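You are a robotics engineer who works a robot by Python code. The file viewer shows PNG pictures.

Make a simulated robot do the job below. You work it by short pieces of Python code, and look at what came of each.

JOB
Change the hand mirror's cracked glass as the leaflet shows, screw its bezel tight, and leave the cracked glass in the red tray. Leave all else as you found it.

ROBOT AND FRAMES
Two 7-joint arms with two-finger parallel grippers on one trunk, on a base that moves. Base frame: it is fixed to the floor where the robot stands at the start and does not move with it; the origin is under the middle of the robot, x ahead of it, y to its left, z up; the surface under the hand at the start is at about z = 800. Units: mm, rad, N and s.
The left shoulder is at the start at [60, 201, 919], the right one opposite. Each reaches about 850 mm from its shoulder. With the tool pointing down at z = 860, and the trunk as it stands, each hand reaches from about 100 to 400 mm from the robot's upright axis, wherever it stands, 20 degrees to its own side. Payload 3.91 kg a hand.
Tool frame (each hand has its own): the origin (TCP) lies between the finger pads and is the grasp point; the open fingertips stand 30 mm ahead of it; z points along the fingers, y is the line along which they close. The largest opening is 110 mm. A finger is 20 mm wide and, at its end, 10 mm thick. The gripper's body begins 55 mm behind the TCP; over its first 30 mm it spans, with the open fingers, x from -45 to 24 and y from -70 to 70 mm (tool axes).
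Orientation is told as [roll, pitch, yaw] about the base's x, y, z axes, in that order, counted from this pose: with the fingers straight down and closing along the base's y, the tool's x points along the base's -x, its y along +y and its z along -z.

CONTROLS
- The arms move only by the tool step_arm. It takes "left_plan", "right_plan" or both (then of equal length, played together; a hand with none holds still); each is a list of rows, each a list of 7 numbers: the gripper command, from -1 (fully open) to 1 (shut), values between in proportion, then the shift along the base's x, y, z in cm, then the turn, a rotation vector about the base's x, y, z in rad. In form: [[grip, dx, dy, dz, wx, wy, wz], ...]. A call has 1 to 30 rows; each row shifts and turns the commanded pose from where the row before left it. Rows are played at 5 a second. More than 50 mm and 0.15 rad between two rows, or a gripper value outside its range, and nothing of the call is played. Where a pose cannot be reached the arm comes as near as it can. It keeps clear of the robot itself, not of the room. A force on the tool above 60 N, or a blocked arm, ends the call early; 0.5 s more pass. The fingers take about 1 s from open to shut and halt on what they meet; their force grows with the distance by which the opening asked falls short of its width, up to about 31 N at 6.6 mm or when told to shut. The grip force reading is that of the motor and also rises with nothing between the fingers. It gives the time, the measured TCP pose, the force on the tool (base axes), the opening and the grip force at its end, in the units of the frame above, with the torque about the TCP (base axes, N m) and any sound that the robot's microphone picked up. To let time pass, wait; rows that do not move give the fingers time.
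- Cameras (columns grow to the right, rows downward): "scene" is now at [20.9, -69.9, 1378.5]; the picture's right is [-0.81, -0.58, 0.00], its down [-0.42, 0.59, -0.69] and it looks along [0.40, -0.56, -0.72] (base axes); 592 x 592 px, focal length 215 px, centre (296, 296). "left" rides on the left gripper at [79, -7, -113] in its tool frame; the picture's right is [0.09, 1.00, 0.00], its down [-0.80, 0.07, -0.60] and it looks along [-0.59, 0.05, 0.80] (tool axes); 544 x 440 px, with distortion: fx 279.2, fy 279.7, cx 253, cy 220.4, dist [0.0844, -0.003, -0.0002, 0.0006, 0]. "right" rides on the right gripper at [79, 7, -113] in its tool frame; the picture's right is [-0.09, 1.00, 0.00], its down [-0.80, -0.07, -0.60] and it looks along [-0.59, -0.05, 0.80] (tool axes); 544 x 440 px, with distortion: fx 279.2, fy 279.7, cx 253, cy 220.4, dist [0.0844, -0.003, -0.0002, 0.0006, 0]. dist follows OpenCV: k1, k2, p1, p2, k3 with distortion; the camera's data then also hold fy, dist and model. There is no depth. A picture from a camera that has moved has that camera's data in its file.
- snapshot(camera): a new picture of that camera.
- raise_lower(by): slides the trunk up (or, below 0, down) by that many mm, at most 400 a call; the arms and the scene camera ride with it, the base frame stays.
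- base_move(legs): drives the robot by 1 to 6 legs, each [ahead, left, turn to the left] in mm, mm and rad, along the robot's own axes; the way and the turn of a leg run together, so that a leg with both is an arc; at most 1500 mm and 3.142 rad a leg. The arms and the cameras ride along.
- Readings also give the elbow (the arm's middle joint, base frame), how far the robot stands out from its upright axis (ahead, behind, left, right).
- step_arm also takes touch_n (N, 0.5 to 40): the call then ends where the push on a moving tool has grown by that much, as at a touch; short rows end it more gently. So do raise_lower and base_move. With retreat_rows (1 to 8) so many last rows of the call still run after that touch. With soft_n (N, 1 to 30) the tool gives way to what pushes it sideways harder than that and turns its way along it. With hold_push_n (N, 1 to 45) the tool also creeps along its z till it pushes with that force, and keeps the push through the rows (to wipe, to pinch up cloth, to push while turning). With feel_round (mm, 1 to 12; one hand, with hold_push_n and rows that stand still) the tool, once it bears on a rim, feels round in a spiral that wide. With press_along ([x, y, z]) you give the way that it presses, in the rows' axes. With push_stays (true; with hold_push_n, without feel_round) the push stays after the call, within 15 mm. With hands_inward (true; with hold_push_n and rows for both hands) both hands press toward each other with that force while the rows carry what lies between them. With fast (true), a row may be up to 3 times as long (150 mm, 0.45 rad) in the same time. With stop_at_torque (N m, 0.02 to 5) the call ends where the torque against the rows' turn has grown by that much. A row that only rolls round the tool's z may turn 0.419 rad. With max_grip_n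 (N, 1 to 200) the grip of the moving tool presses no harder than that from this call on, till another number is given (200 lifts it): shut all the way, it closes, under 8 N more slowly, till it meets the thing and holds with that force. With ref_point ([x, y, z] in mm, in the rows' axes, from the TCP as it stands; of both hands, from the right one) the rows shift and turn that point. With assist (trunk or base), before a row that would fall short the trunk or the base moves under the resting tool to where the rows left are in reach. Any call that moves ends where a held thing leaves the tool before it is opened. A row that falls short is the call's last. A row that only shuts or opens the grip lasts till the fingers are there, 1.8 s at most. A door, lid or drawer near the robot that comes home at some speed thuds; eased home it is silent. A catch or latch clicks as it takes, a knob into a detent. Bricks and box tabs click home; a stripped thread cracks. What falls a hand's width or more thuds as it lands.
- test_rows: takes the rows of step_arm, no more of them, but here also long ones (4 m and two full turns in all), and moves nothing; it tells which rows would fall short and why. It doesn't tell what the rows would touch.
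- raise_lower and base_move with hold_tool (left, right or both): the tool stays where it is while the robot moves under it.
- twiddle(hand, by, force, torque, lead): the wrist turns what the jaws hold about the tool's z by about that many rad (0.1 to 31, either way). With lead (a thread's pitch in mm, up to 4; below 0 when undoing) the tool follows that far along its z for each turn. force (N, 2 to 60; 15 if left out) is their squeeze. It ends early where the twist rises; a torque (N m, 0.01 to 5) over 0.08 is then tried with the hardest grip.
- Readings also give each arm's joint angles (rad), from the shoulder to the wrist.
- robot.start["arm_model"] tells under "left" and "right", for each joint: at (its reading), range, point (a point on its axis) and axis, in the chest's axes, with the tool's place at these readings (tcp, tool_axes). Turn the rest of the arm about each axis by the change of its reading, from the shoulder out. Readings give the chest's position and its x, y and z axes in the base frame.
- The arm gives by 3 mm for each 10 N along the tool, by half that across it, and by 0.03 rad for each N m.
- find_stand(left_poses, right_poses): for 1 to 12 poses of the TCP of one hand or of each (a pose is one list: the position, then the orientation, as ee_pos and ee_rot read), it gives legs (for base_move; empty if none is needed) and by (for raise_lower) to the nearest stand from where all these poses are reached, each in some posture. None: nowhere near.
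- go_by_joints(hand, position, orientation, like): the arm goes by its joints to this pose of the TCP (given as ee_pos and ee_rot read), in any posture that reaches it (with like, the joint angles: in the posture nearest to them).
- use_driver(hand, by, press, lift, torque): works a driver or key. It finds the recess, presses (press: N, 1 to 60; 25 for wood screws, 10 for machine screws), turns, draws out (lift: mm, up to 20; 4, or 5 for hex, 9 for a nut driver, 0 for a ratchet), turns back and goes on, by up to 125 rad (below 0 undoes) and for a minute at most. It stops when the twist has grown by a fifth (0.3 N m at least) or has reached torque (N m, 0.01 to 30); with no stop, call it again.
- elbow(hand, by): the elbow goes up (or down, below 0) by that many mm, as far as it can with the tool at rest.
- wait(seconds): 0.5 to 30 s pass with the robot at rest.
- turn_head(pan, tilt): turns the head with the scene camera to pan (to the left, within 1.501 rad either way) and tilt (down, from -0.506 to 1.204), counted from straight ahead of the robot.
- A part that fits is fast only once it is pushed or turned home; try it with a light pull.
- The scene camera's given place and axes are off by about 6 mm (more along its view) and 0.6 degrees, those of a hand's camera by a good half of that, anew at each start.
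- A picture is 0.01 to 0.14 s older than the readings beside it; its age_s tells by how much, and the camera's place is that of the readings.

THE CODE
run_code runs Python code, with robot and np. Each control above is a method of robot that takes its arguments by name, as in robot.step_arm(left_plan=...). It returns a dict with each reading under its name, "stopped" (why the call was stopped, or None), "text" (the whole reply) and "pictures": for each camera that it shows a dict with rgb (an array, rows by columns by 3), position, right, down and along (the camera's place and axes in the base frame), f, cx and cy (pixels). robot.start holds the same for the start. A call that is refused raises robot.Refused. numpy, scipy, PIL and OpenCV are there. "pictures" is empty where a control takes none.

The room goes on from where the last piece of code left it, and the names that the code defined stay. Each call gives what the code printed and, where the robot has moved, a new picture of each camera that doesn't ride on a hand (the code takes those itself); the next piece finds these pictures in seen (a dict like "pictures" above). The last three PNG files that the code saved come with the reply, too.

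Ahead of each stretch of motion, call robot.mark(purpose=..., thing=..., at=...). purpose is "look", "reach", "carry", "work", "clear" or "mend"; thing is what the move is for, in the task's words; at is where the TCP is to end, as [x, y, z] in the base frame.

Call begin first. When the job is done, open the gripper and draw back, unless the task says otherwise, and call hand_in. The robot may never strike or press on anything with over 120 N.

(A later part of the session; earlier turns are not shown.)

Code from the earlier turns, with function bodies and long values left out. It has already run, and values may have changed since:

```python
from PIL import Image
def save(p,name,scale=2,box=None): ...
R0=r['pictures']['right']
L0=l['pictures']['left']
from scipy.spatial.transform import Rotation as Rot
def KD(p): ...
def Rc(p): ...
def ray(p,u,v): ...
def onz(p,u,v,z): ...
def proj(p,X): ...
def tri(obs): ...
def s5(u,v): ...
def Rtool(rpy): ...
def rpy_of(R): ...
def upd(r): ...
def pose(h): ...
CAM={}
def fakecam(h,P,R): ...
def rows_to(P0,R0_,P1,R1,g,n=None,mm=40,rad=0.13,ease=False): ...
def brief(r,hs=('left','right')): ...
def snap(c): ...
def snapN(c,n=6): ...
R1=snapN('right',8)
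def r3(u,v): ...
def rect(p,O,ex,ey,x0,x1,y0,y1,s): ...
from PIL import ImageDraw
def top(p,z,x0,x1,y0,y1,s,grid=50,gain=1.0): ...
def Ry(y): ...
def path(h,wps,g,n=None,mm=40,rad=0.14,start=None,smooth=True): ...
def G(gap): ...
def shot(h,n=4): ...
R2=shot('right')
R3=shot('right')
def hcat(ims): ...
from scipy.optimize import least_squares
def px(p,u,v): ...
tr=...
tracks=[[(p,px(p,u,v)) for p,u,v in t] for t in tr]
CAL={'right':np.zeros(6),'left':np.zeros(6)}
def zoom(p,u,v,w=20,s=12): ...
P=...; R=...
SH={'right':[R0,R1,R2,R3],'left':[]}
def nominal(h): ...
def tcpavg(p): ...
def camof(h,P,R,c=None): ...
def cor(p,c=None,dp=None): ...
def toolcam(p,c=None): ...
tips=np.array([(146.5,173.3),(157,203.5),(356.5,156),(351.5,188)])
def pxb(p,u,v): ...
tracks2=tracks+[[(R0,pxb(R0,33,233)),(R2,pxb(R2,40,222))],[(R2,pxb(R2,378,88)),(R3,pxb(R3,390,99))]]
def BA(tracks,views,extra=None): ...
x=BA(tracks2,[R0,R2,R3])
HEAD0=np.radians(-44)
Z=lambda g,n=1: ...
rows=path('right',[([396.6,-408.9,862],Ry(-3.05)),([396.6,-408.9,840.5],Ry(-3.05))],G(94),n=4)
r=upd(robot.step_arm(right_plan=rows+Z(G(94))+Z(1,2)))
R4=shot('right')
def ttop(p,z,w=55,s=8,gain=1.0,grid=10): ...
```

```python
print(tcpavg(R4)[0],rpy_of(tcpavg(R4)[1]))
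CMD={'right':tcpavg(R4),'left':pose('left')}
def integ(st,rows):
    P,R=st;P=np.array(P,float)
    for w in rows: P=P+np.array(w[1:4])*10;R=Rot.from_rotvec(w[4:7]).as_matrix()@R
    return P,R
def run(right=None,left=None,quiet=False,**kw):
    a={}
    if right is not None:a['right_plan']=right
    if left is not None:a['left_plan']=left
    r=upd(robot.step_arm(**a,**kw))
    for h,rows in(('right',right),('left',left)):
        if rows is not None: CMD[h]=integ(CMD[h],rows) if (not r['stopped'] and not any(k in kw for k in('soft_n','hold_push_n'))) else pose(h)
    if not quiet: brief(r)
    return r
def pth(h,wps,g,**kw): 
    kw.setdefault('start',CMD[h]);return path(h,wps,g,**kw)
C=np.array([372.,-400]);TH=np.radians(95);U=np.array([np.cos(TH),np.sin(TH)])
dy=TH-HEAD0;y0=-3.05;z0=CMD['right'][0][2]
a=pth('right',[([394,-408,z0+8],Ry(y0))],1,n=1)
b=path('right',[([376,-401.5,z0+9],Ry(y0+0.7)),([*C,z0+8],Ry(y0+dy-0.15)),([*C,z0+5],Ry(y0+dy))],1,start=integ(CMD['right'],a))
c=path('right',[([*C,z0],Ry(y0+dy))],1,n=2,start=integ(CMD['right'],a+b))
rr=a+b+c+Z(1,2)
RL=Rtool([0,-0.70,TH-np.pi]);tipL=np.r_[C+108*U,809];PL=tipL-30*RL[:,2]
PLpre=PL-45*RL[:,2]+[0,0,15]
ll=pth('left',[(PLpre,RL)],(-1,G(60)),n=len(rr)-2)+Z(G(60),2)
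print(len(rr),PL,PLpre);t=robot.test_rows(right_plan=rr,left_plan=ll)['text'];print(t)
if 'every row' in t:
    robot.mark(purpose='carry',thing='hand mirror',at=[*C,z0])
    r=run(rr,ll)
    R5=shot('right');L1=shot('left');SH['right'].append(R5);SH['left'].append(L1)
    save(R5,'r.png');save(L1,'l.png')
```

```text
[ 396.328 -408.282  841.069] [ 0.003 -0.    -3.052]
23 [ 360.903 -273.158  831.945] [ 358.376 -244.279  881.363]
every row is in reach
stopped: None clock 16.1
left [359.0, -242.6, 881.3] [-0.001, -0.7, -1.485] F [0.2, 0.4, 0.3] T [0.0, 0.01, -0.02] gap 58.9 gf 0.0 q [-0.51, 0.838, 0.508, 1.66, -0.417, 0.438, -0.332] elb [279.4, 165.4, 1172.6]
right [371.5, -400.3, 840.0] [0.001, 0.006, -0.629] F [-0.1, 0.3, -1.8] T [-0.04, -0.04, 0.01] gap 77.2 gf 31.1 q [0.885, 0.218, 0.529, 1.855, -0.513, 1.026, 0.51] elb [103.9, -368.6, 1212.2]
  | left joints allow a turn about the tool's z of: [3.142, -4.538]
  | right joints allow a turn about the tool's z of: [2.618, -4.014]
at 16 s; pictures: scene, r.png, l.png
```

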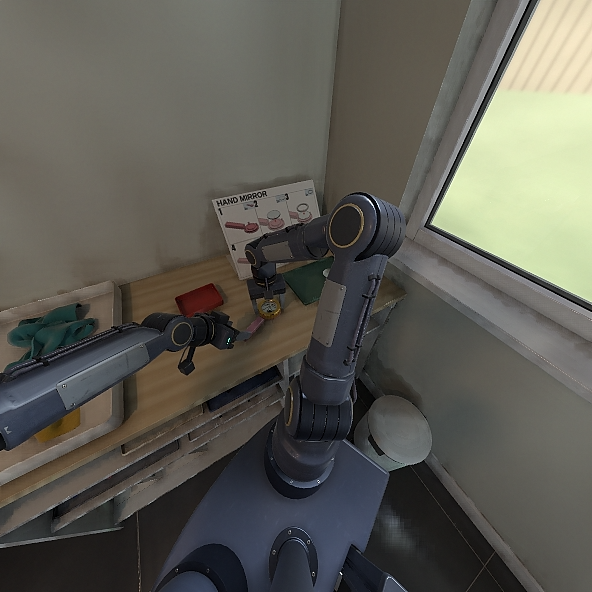

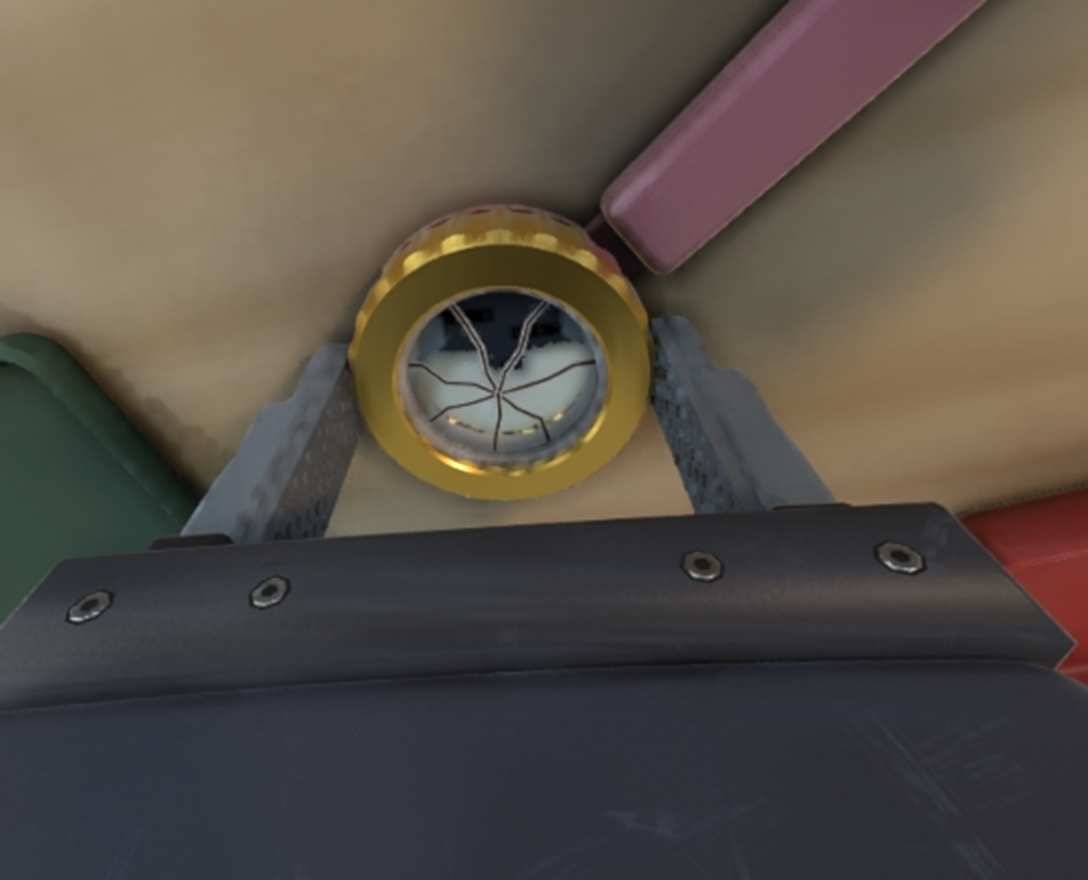

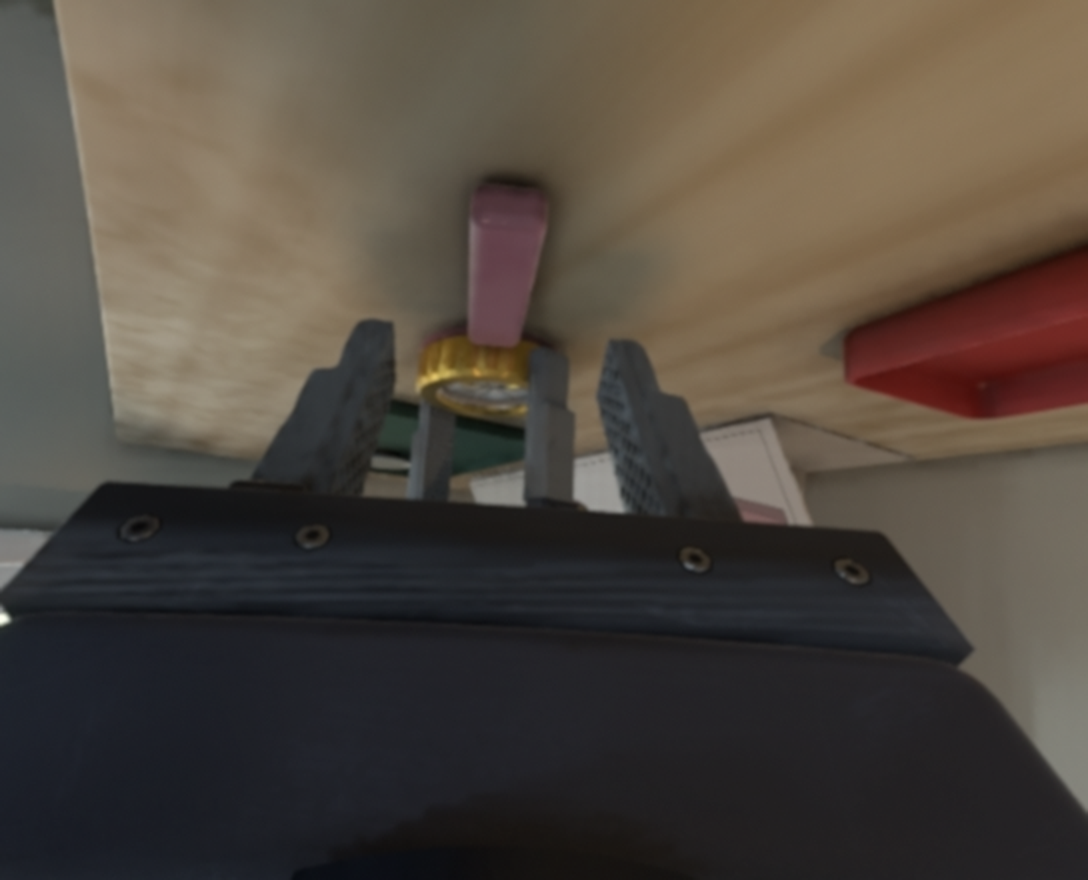

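```python
L0['tcp']=(np.array(robot.start['left_ee_pos']),Rtool(robot.start['left_ee_rot']));L0['hand']='left';SH['left'].append(L0)
CAM['left']=nominal('left')
hcat([top(cor(p),816,320,420,-450,-240,5,10) for p in(R5,L1)]+[top(cor(L1),800,320,420,-450,-240,5,10)]).save('a.png')
def flip(p,box,s,gain=1.0):
    im=Image.fromarray(np.clip(p['rgb']*gain,0,255).astype(np.uint8)).crop(box);return im.rotate(180).resize((im.width*s,im.height*s),Image.LANCZOS)
flip(L1,(160,80,340,260),6,1.3).save('l.png')
print(proj(toolcam(L1),[[a,b,30] for b in(-30.5,30.5) for a in(10,-10)])*2)
print(tcpavg(R5)[0],tcpavg(L1)[0],CMD['left'][0],CMD['right'][0])
```

```text
[[398.376 325.62 ]
 [400.32  388.304]
 [617.403 343.685]
 [603.409 403.865]]
[ 371.082 -399.959  840.456] [ 359.09  -242.562  881.315] [ 358.376 -244.279  881.363] [ 372.    -400.     841.069]
at 16 s; pictures: a.png, l.png
```

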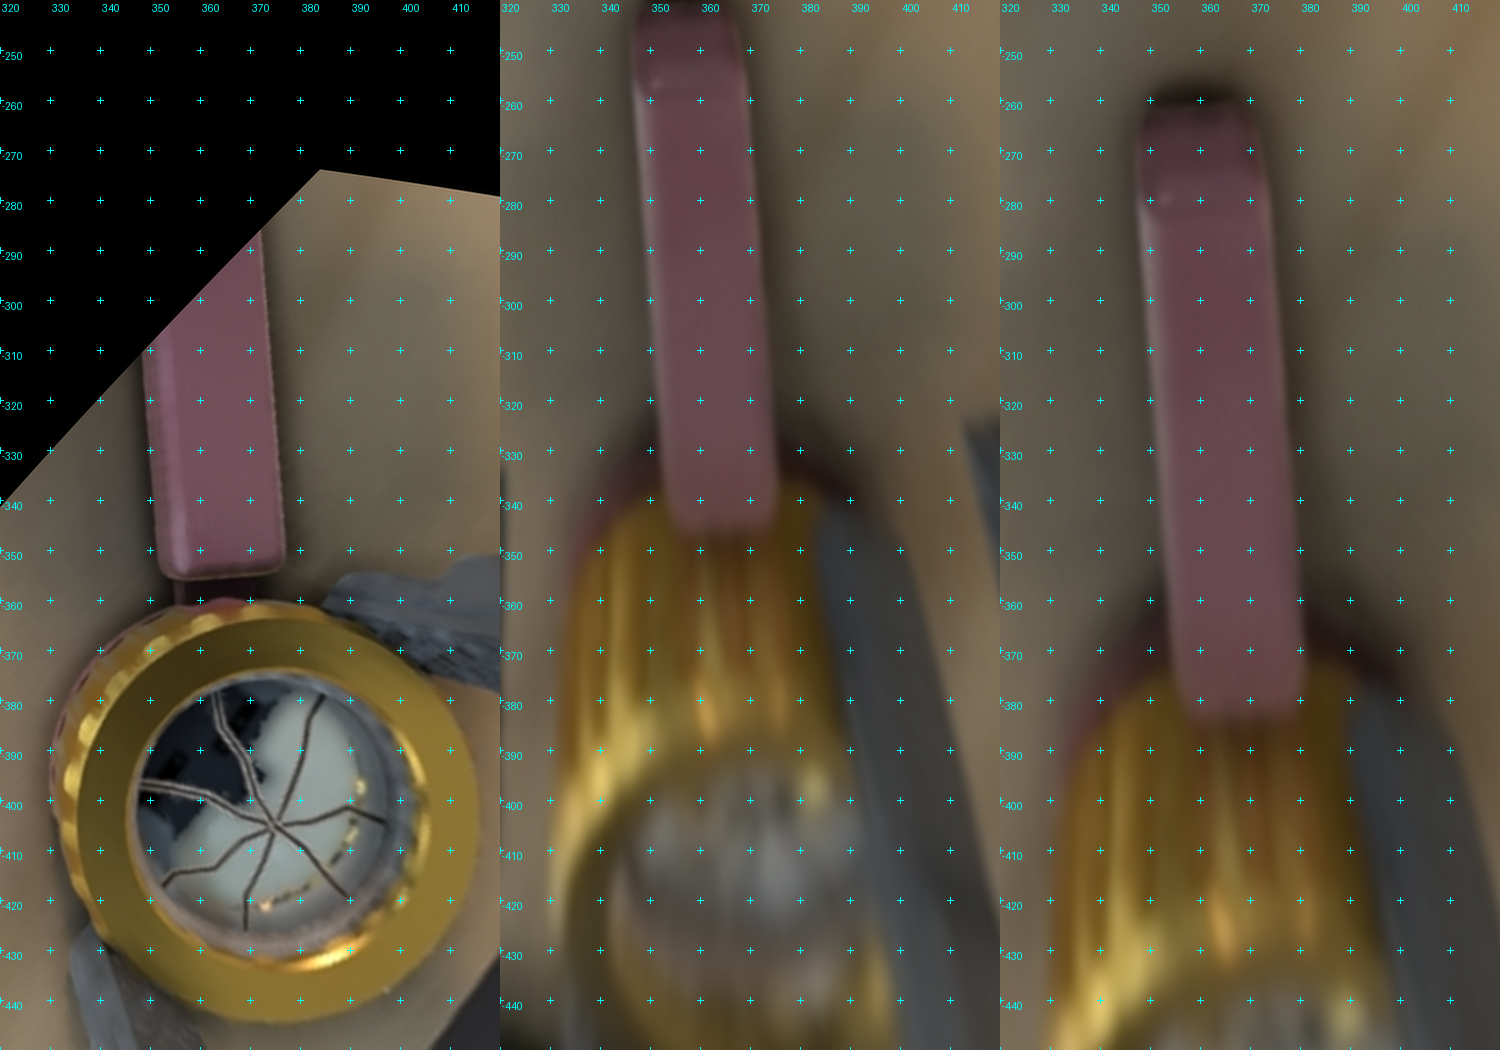

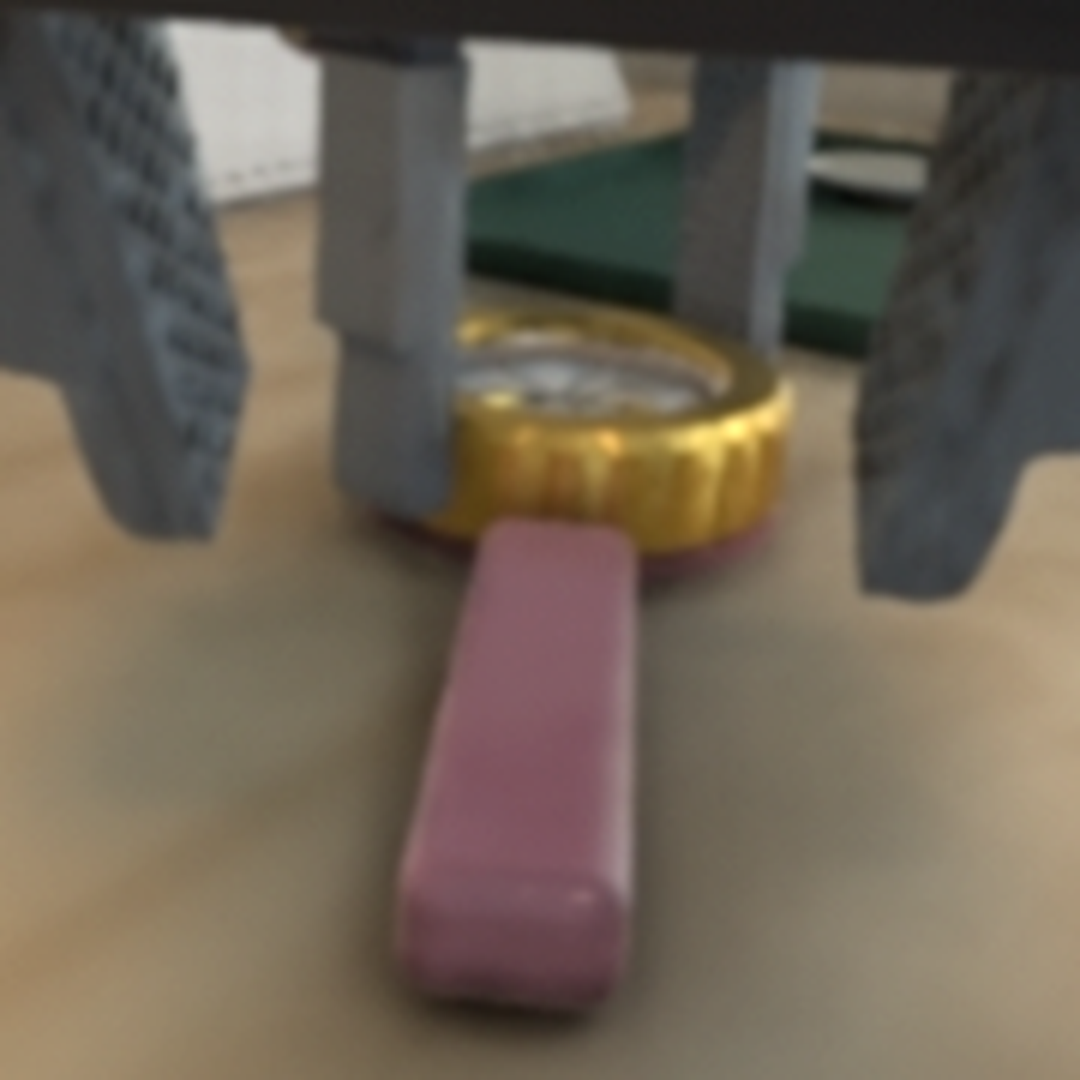

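```python
PL2=PL+np.array([-1.2,-1.5,0.3])
ll=pth('left',[(PL2+[0,3,18],RL),(PL2,RL)],G(50),n=5)+Z(G(50))+Z(1,3)
rr=[[1,0,0,-0.08,0,0,0]]+Z(1,len(ll)-1)
robot.mark(purpose='reach',thing="hand mirror's handle",at=list(PL2))
r=run(rr,ll)
R6=shot('right');L2=shot('left');SH['right'].append(R6);SH['left'].append(L2)
save(R6,'r.png');flip(L2,(160,90,340,270),6,1.3).save('l.png')
```

```text
stopped: None clock 19.2
left [360.6, -273.2, 831.8] [-0.006, -0.699, -1.479] F [3.3, 1.1, 0.1] T [-0.05, -0.04, 0.11] gap 23.3 gf 31.1 q [-0.586, 0.976, 0.426, 1.602, -0.452, 0.342, -0.3] elb [292.1, 119.4, 1148.9]
right [371.3, -400.6, 839.7] [0.002, 0.007, -0.62] F [-2.1, -0.5, 3.0] T [0.01, -0.08, 0.18] gap 77.2 gf 30.8 q [0.887, 0.218, 0.529, 1.857, -0.511, 1.023, 0.501] elb [103.9, -368.6, 1212.2]
  | left joints allow a turn about the tool's z of: [3.142, -4.538]
  | right joints allow a turn about the tool's z of: [2.618, -4.014]
at 19 s; pictures: scene, r.png, l.png
```

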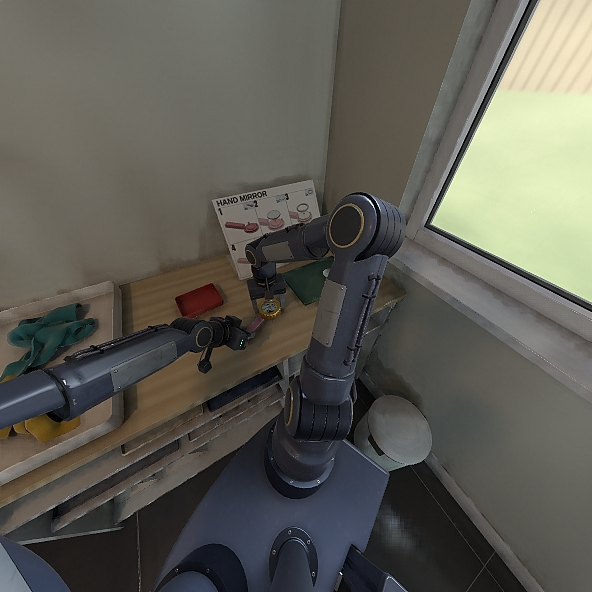

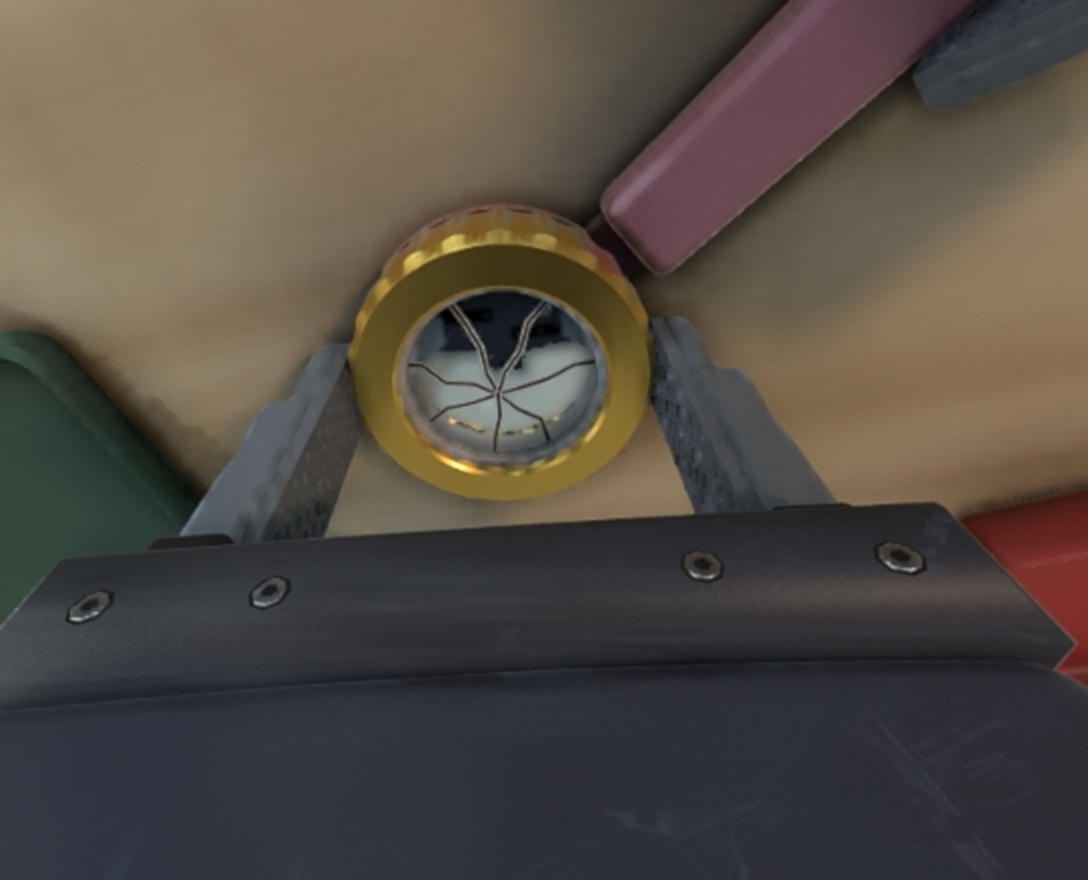

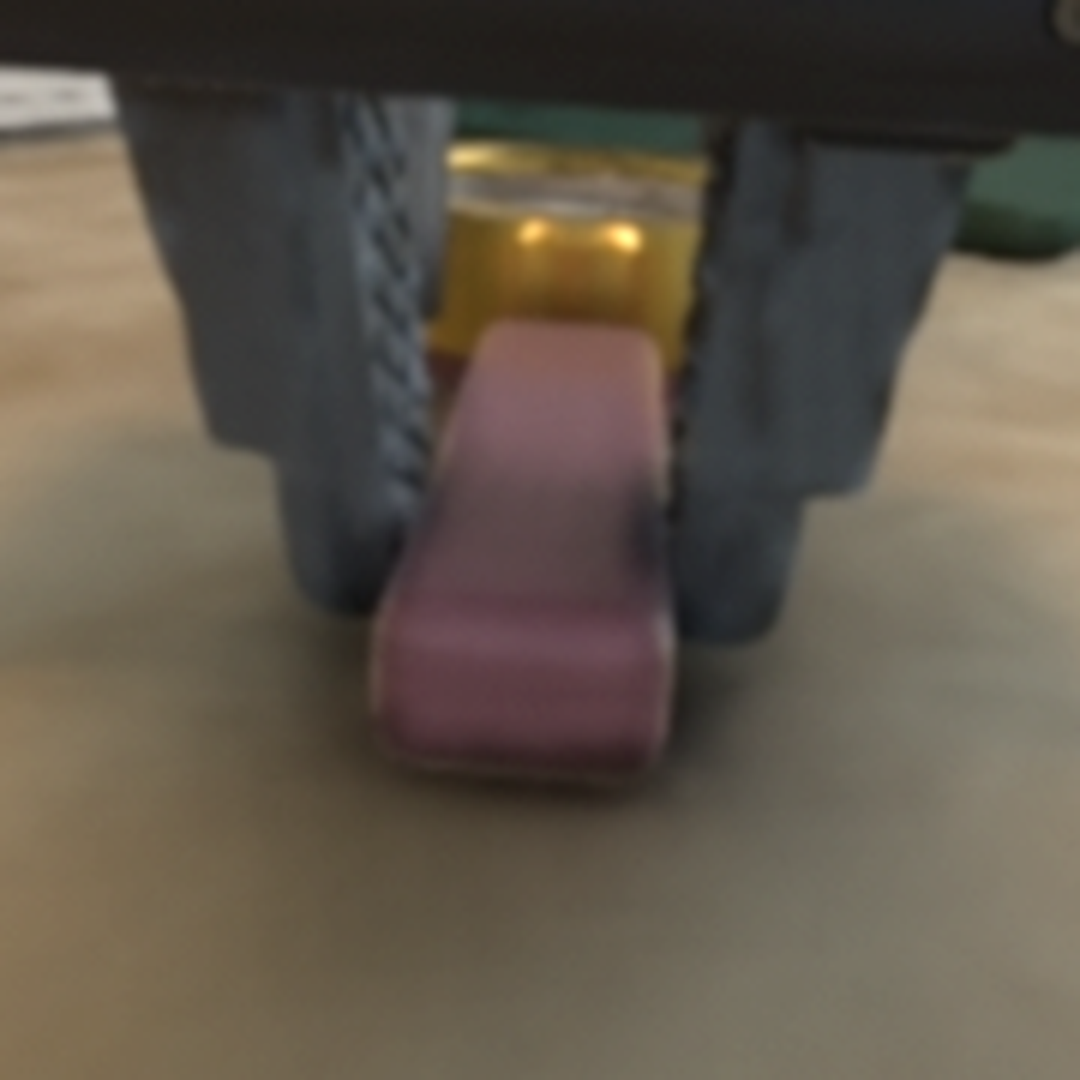

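```python
robot.mark(purpose='work',thing='bezel',at=list(CMD['right'][0]))
r=run([[1,0,0,0,0,0,0.035]]*2)
r=run([[1,0,0,0.01,0,0,0.075]]*2,stop_at_torque=2.0)
R7=shot('right');L3=shot('left');SH['right'].append(R7)
save(R7,'r.png');flip(L3,(160,90,340,270),6,1.3).save('l.png')
```

```text
stopped: None clock 19.9
left [360.0, -272.9, 832.3] [-0.006, -0.699, -1.466] F [-0.5, 1.2, 0.5] T [0.02, 0.0, 0.38] gap 23.3 gf 30.8 q [-0.595, 0.972, 0.417, 1.606, -0.45, 0.337, -0.286] elb [290.6, 118.4, 1149.5]
right [373.0, -400.5, 842.1] [0.004, 0.004, -0.571] F [-0.5, 0.9, -0.3] T [0.02, -0.01, -0.44] gap 77.2 gf 30.9 q [0.89, 0.22, 0.532, 1.854, -0.511, 1.026, 0.45] elb [104.9, -365.5, 1210.8]
  | right joints allow a turn about the tool's z of: [2.618, -3.84]
stopped: None clock 20.7
left [360.1, -272.7, 832.2] [-0.005, -0.699, -1.474] F [-0.3, 0.9, -0.3] T [-0.03, -0.01, 0.26] gap 23.3 gf 31.1 q [-0.592, 0.974, 0.422, 1.604, -0.452, 0.339, -0.293] elb [294.0, 118.8, 1150.8]
right [372.5, -400.3, 842.1] [0.004, 0.005, -0.413] F [1.4, -0.8, -1.2] T [0.02, -0.05, -0.36] gap 77.2 gf 31.3 q [0.904, 0.22, 0.546, 1.855, -0.515, 1.028, 0.295] elb [106.9, -369.7, 1210.1]
  | right joints allow a turn about the tool's z of: [2.793, -3.84]
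at 21 s; pictures: scene, r.png, l.png
```

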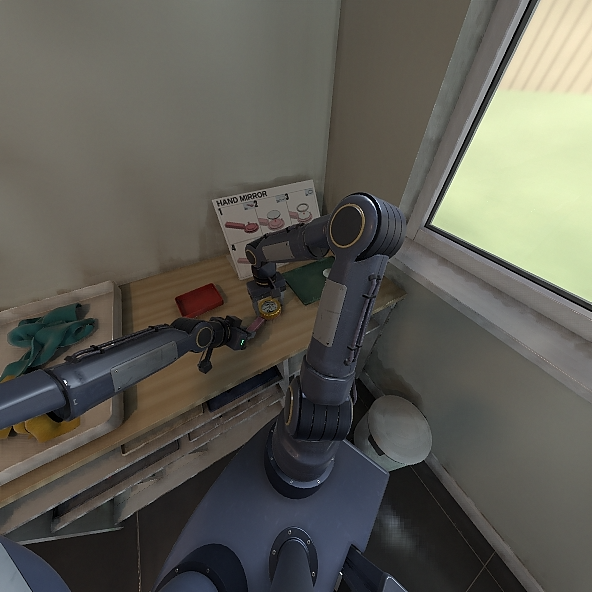

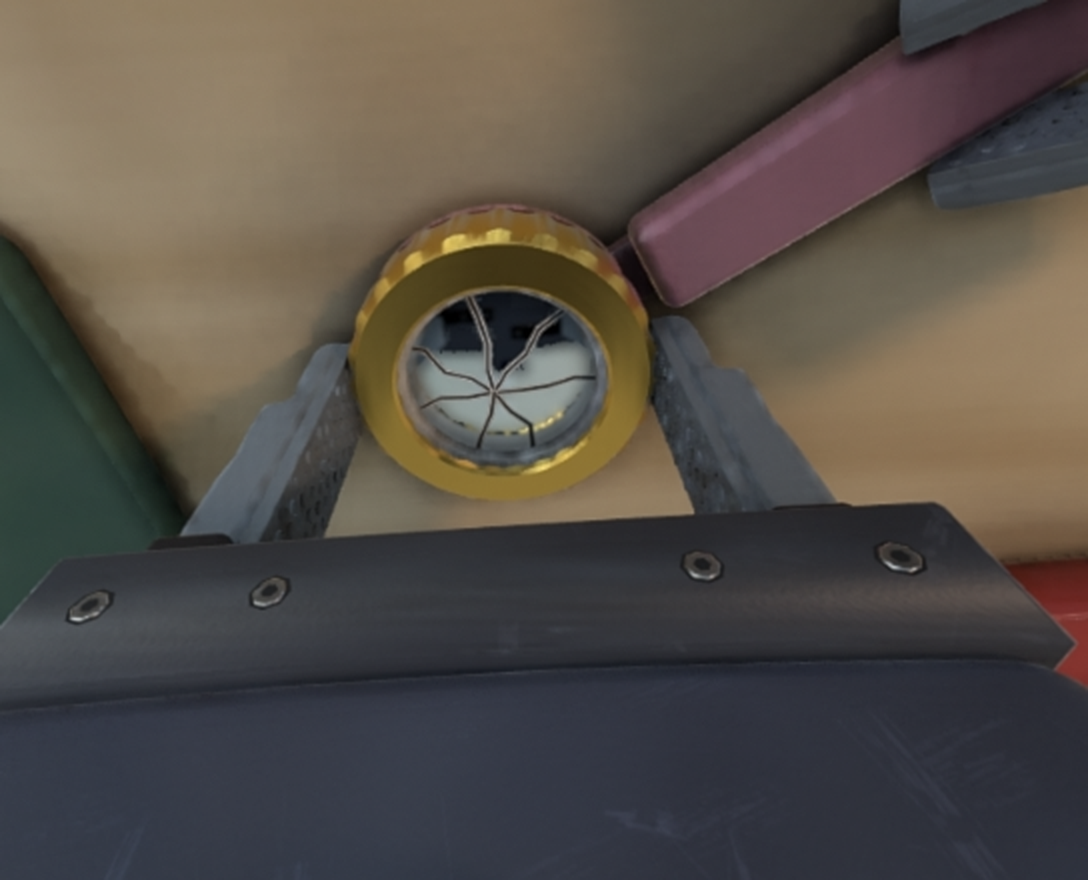

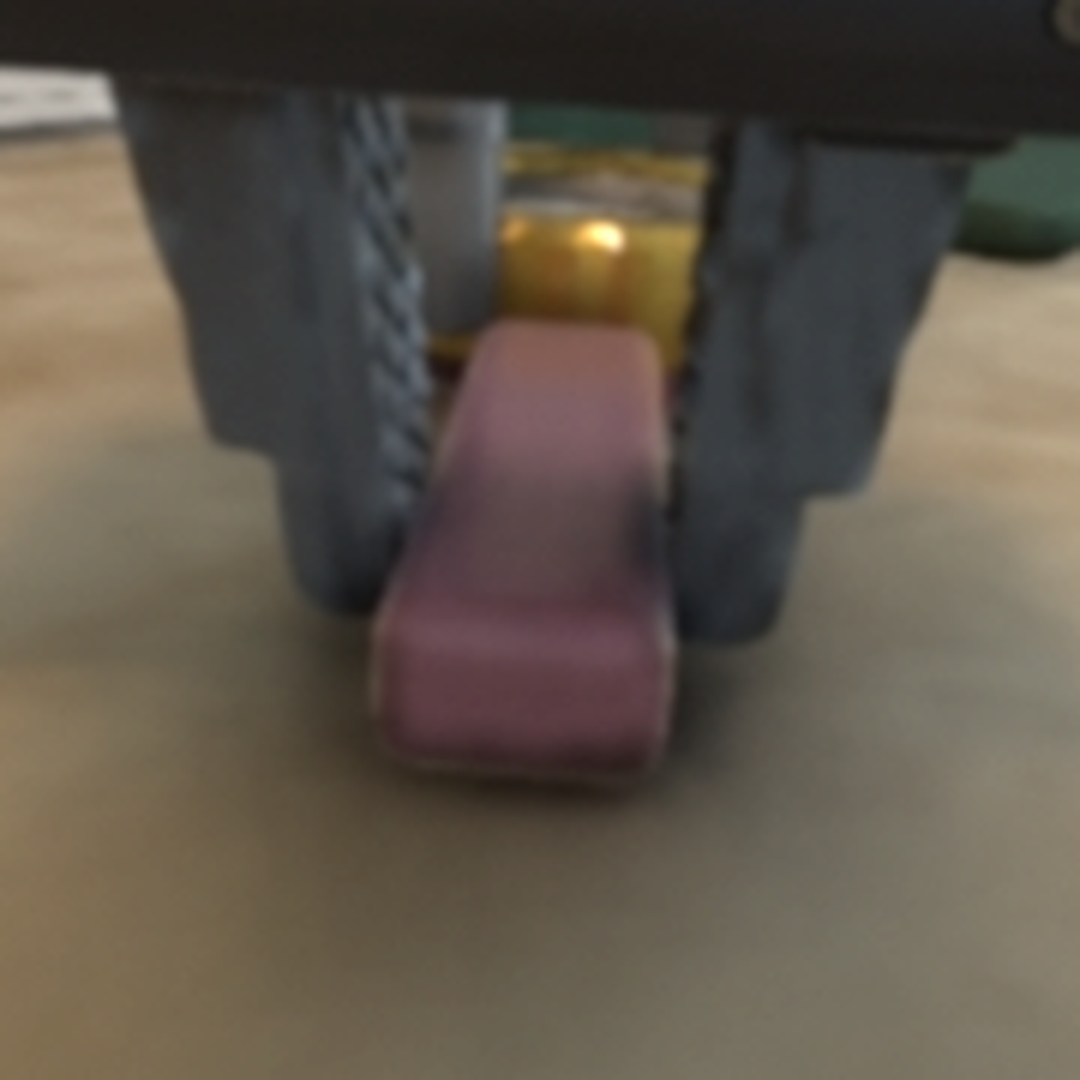

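```python
def roll(g,ang,dz=0,step=0.38):
    n=int(np.ceil(abs(ang)/step));return [[float(g),0,0,dz/10/n,0,0,ang/n] for _ in range(n)]
print(tcpavg(R7)[0],CMD['right'][0],rpy_of(CMD['right'][1]))
TURN=0.205
g=G(90)
r=run(Z(g)+[[g,0,0,0.5,0,0,0]]+roll(g,-2.618)+Z(g)+Z(1,2))
R8=shot('right');SH['right'].append(R8);print(tcpavg(R8)[0])
r=run(roll(1,2.0,0.95,0.3),stop_at_torque=1.0);TURN+=2.0
R9=shot('right');SH['right'].append(R9);print(tcpavg(R9)[0]);L4=shot('left')
hcat([ttop(R8,19.5,s=6),ttop(R9,19.5,s=6)]).save('a.png');flip(L4,(160,90,340,270),6,1.3).save('l.png')
```

```text
[ 371.811 -399.626  841.651] [ 372.    -400.     840.469] [ 0.     0.    -0.404]
stopped: None clock 24.7
left [360.3, -272.8, 832.0] [-0.004, -0.697, -1.48] F [-0.3, 0.5, -0.1] T [-0.04, -0.08, 0.02] gap 23.3 gf 30.5 q [-0.585, 0.977, 0.429, 1.602, -0.452, 0.342, -0.302] elb [292.5, 122.6, 1149.3]
right [372.0, -400.5, 845.5] [-0.003, -0.001, -3.026] F [0.0, -0.2, 0.4] T [0.05, 0.03, 0.01] gap 76.2 gf 30.8 q [0.656, 0.192, 0.265, 1.85, -0.442, 1.011, 2.847] elb [112.3, -353.6, 1219.7]
  | right joints allow a turn about the tool's z of: [0.175, -6.283]
[ 371.377 -400.356  845.396]
stopped: None clock 26.6
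left [360.6, -275.2, 832.0] [-0.004, -0.698, -1.472] F [1.5, -1.8, 1.2] T [0.0, -0.02, 0.24] gap 23.3 gf 31.1 q [-0.59, 0.977, 0.422, 1.6, -0.452, 0.34, -0.295] elb [293.1, 119.6, 1152.7]
right [370.8, -399.2, 846.0] [-0.003, 0.004, -1.018] F [-1.5, 1.7, 0.0] T [-0.05, -0.03, -0.08] gap 76.2 gf 31.0 q [0.845, 0.206, 0.487, 1.852, -0.497, 1.033, 0.89] elb [104.7, -362.4, 1213.4]
  | right joints allow a turn about the tool's z of: [2.094, -4.363]
[ 370.704 -399.518  845.779]
at 27 s; pictures: scene, a.png, l.png
```

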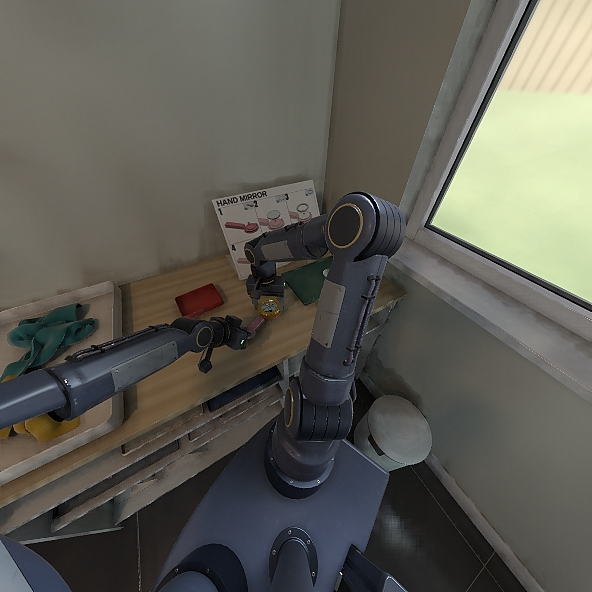

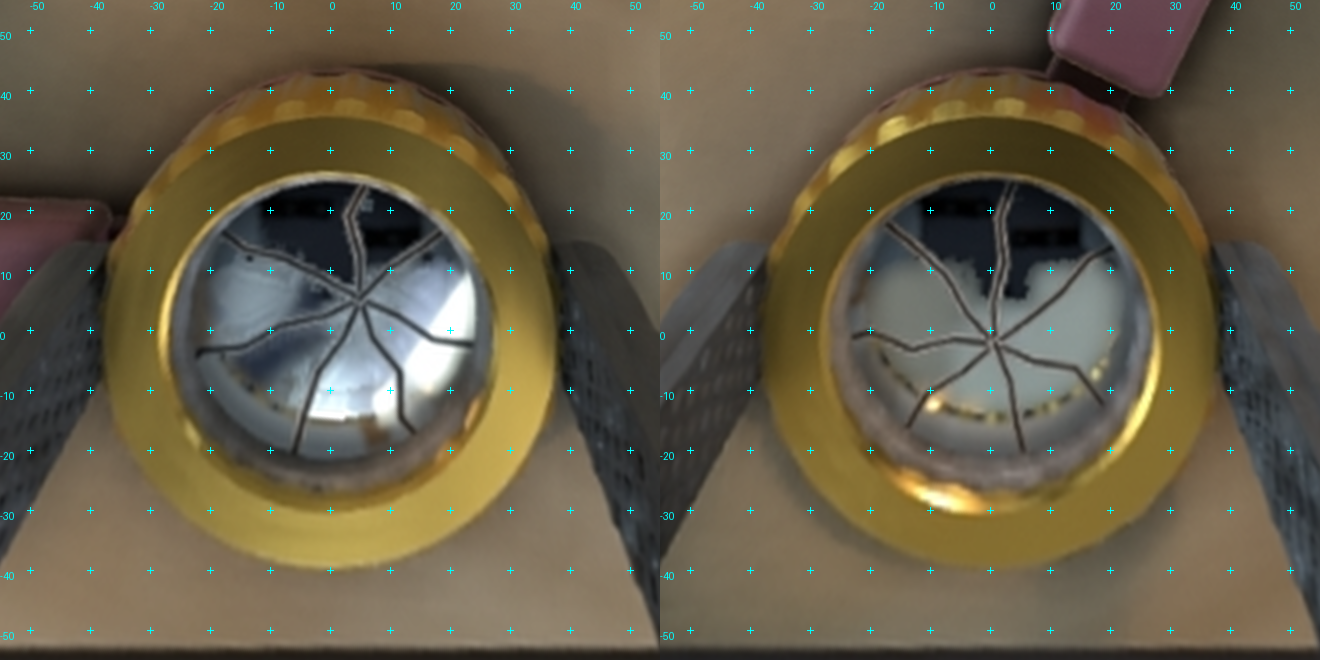

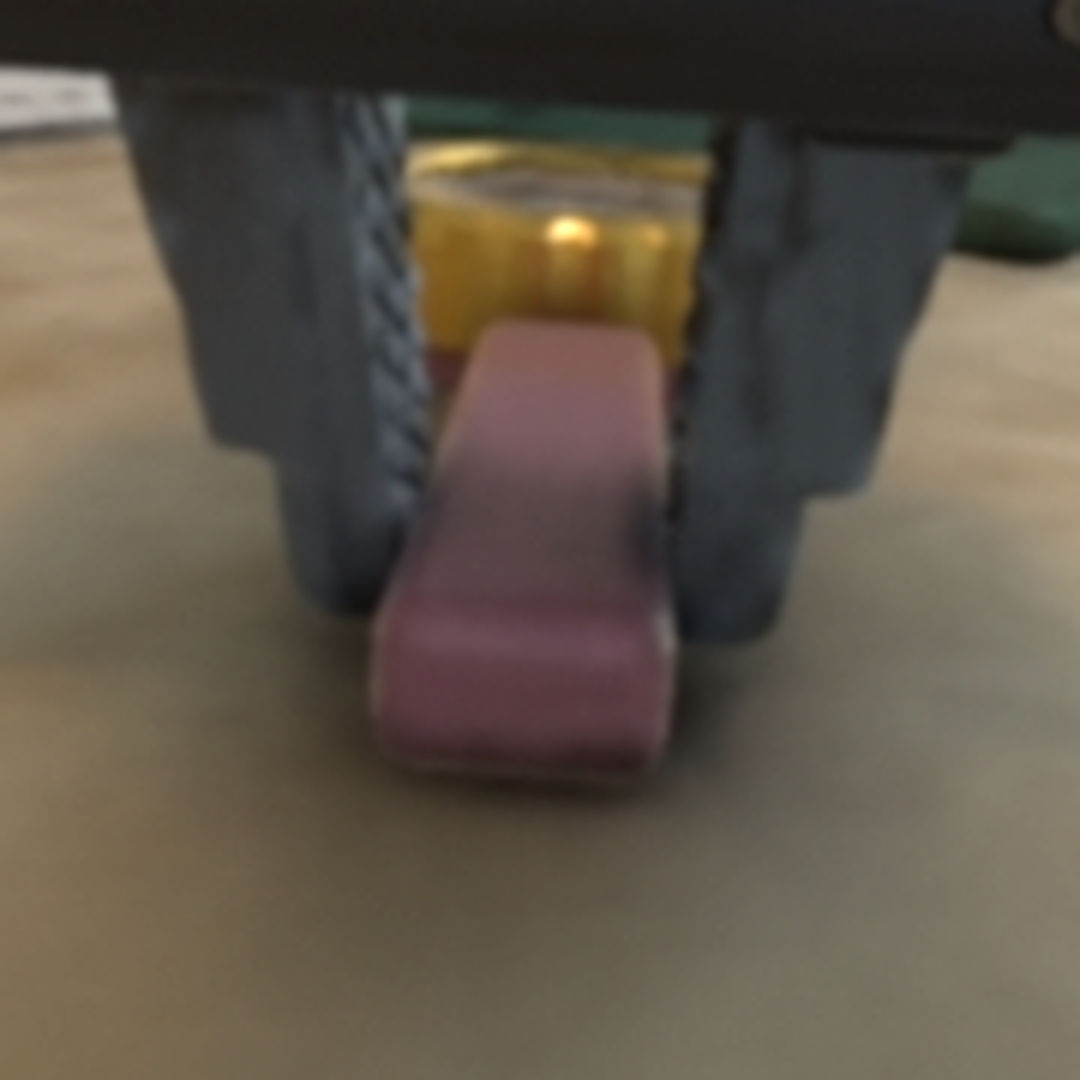

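```python
r=run(roll(1,3.9,1.9,0.33),stop_at_torque=1.0);TURN+=3.9
R10=shot('right');SH['right'].append(R10);print(tcpavg(R10)[0],CMD['right'][0]);L5=shot('left')
def prof(p,u0=238,u1=250,v0=212,v1=254):
    a=p['rgb'][v0:v1,u0:u1].astype(float).mean(1);return a
def rise(p):
    a=prof(p);y=(a[:,0]-a[:,2]);return y.round().astype(int)
for p in(L2,L4,L5):print(rise(p)[14:])
hcat([ttop(R9,19.5,s=6),ttop(R10,19.5,s=6)]).save('a.png');hcat([flip(p,(215,195,280,260),8,1.3) for p in(L2,L4,L5)]).save('l.png')
```

```text
stopped: None clock 29.3
left [358.9, -274.7, 831.9] [-0.005, -0.705, -1.478] F [0.3, 2.0, 1.6] T [-0.23, -0.02, 0.05] gap 23.3 gf 30.8 q [-0.581, 0.976, 0.431, 1.607, -0.452, 0.335, -0.302] elb [294.5, 121.0, 1150.4]
right [371.1, -400.4, 847.1] [0.004, 0.001, 2.878] F [0.2, -1.4, -3.3] T [-0.04, -0.01, -0.1] gap 76.2 gf 31.0 q [1.337, 0.339, 1.121, 1.852, -0.721, 1.148, -2.82] elb [87.2, -414.1, 1180.9]
  | right joints allow a turn about the tool's z of: [6.109, -0.524]
[ 371.506 -399.892  847.898] [ 372.    -400.     848.319]
[71 75 80 85 88 83 68 47 29 19 16 17 21 25 32 40 45 41 30 16  3 -4 -8 -8 -6 -3  0  3]
[72 76 83 91 97 97 86 64 42 25 18 18 20 23 29 36 43 42 35 22  8 -2 -6 -7 -6 -3  0  3]
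[64 66 68 75 84 92 93 82 62 41 25 17 14 15 22 32 42 44 38 26 14  4 -2 -4 -3 -1  2  3]
at 29 s; pictures: scene, a.png, l.png
```

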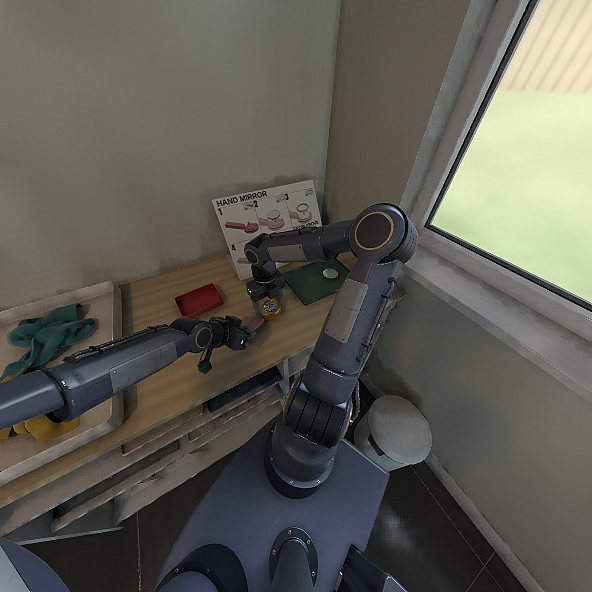

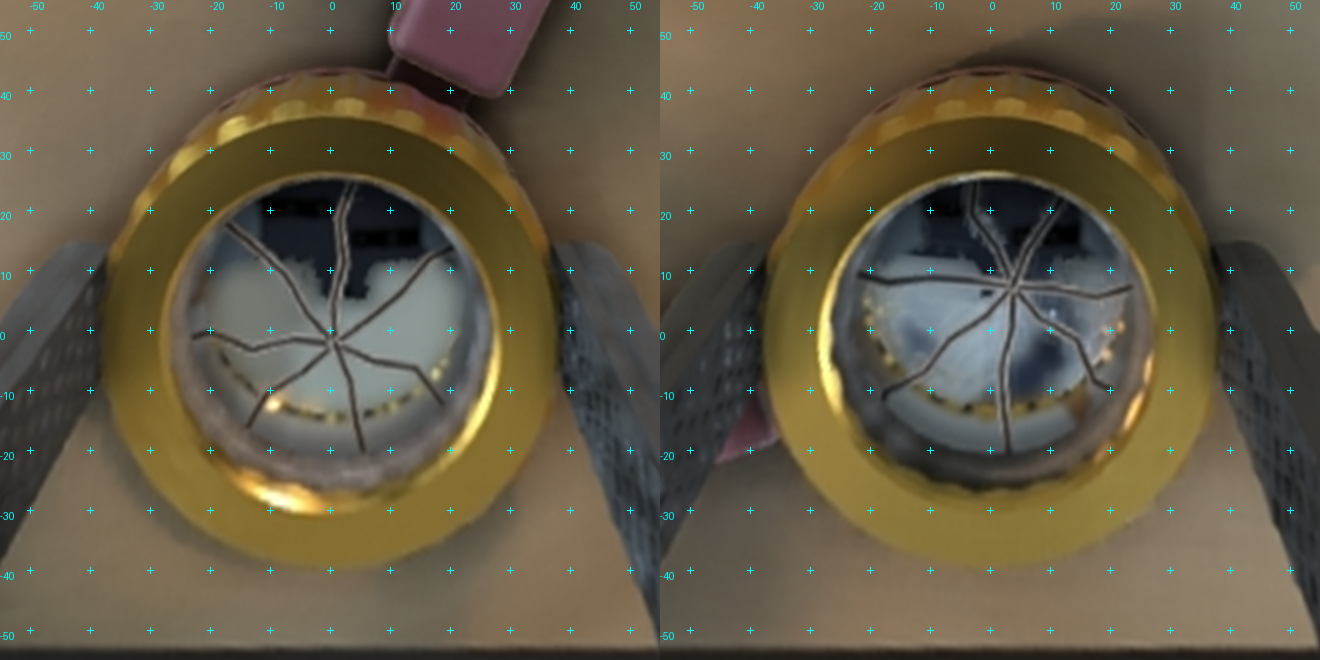

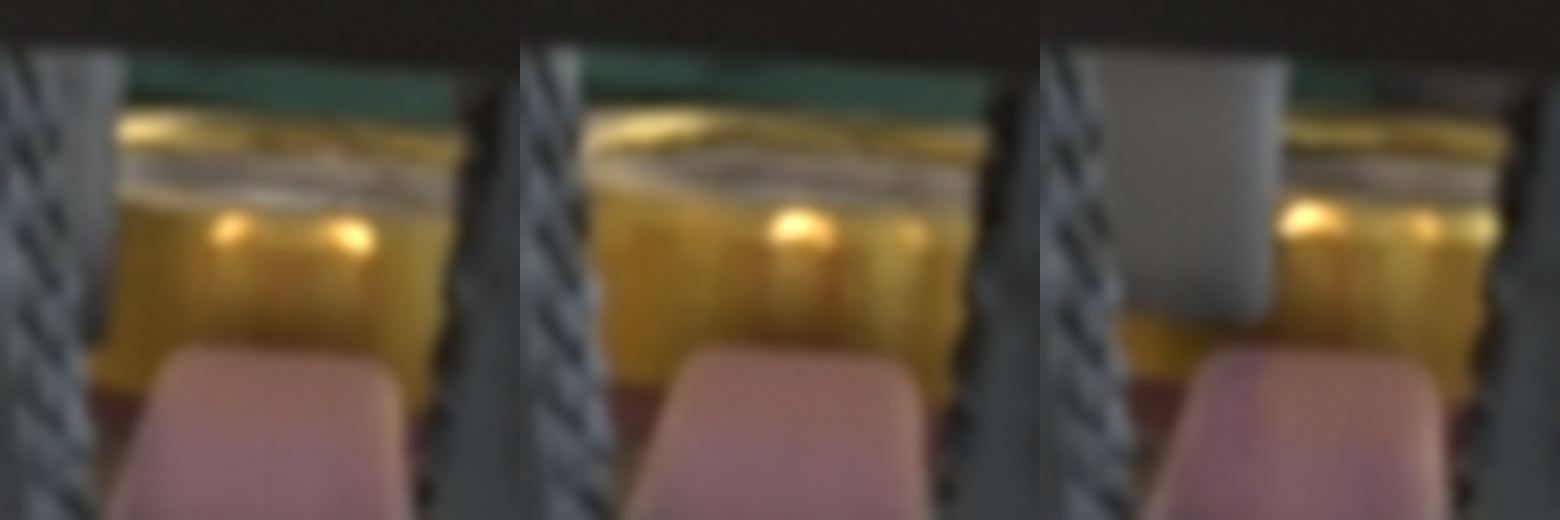

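```python
r=run([[1,0,0,-0.12,0,0,0]]+Z(g)+roll(g,-5.76)+Z(g)+Z(1,2))
R11=shot('right');SH['right'].append(R11);print(tcpavg(R11)[0]);L6=shot('left')
r=run(roll(1,2.9,1.6,0.33)+Z(1,2),stop_at_torque=1.0);TURN+=2.9
R12=shot('right');SH['right'].append(R12);print(tcpavg(R12)[0],CMD['right'][0]);L7=shot('left')
for p in(L2,L5,L6,L7):print(rise(p)[14:])
hcat([ttop(R11,19.5,s=6),ttop(R12,19.5,s=6)]).save('a.png');hcat([flip(p,(215,195,280,260),8,1.3) for p in(L2,L6,L7)]).save('l.png')
```

```text
stopped: None clock 34.9
left [360.8, -273.9, 831.5] [-0.008, -0.699, -1.481] F [-0.2, 0.5, -0.2] T [-0.15, 0.0, 0.05] gap 23.3 gf 31.1 q [-0.583, 0.977, 0.429, 1.602, -0.452, 0.342, -0.302] elb [295.9, 121.4, 1149.1]
right [372.9, -400.7, 847.6] [-0.006, -0.002, -2.885] F [-0.5, -0.9, -0.2] T [0.13, -0.06, 0.0] gap 77.1 gf 30.6 q [0.648, 0.188, 0.255, 1.847, -0.435, 1.018, 2.7] elb [109.7, -351.6, 1218.5]
  | right joints allow a turn about the tool's z of: [0.349, -6.283]
[ 372.363 -400.756  847.662]
stopped: None clock 37.4
left [361.3, -273.9, 832.0] [-0.002, -0.698, -1.474] F [1.9, -1.5, 1.7] T [0.28, -0.07, 0.28] gap 23.3 gf 31.1 q [-0.59, 0.976, 0.422, 1.604, -0.454, 0.337, -0.295] elb [292.5, 119.3, 1152.1]
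right [372.6, -399.9, 847.8] [-0.003, 0.005, 0.017] F [-3.4, 1.3, -1.3] T [-0.51, 0.07, -0.04] gap 77.1 gf 31.0 q [0.96, 0.216, 0.623, 1.854, -0.534, 1.049, -0.113] elb [100.9, -369.0, 1210.0]
  | right joints allow a turn about the tool's z of: [3.142, -3.316]
[ 371.784 -399.93   847.896] [ 372.    -400.     848.719]
[71 75 80 85 88 83 68 47 29 19 16 17 21 25 32 40 45 41 30 16  3 -4 -8 -8 -6 -3  0  3]
[64 66 68 75 84 92 93 82 62 41 25 17 14 15 22 32 42 44 38 26 14  4 -2 -4 -3 -1  2  3]
[ 3  3  4  6  8  9 10 10  9  8  7  6  4  4  4  6  8  9  9  7  5  4  3  3  4  4  4  4]
[0 0 1 1 1 2 2 2 3 3 3 4 4 4 5 5 5 5 5 5 5 5 5 5 6 6 5 5]
at 37 s; pictures: scene, a.png, l.png
```

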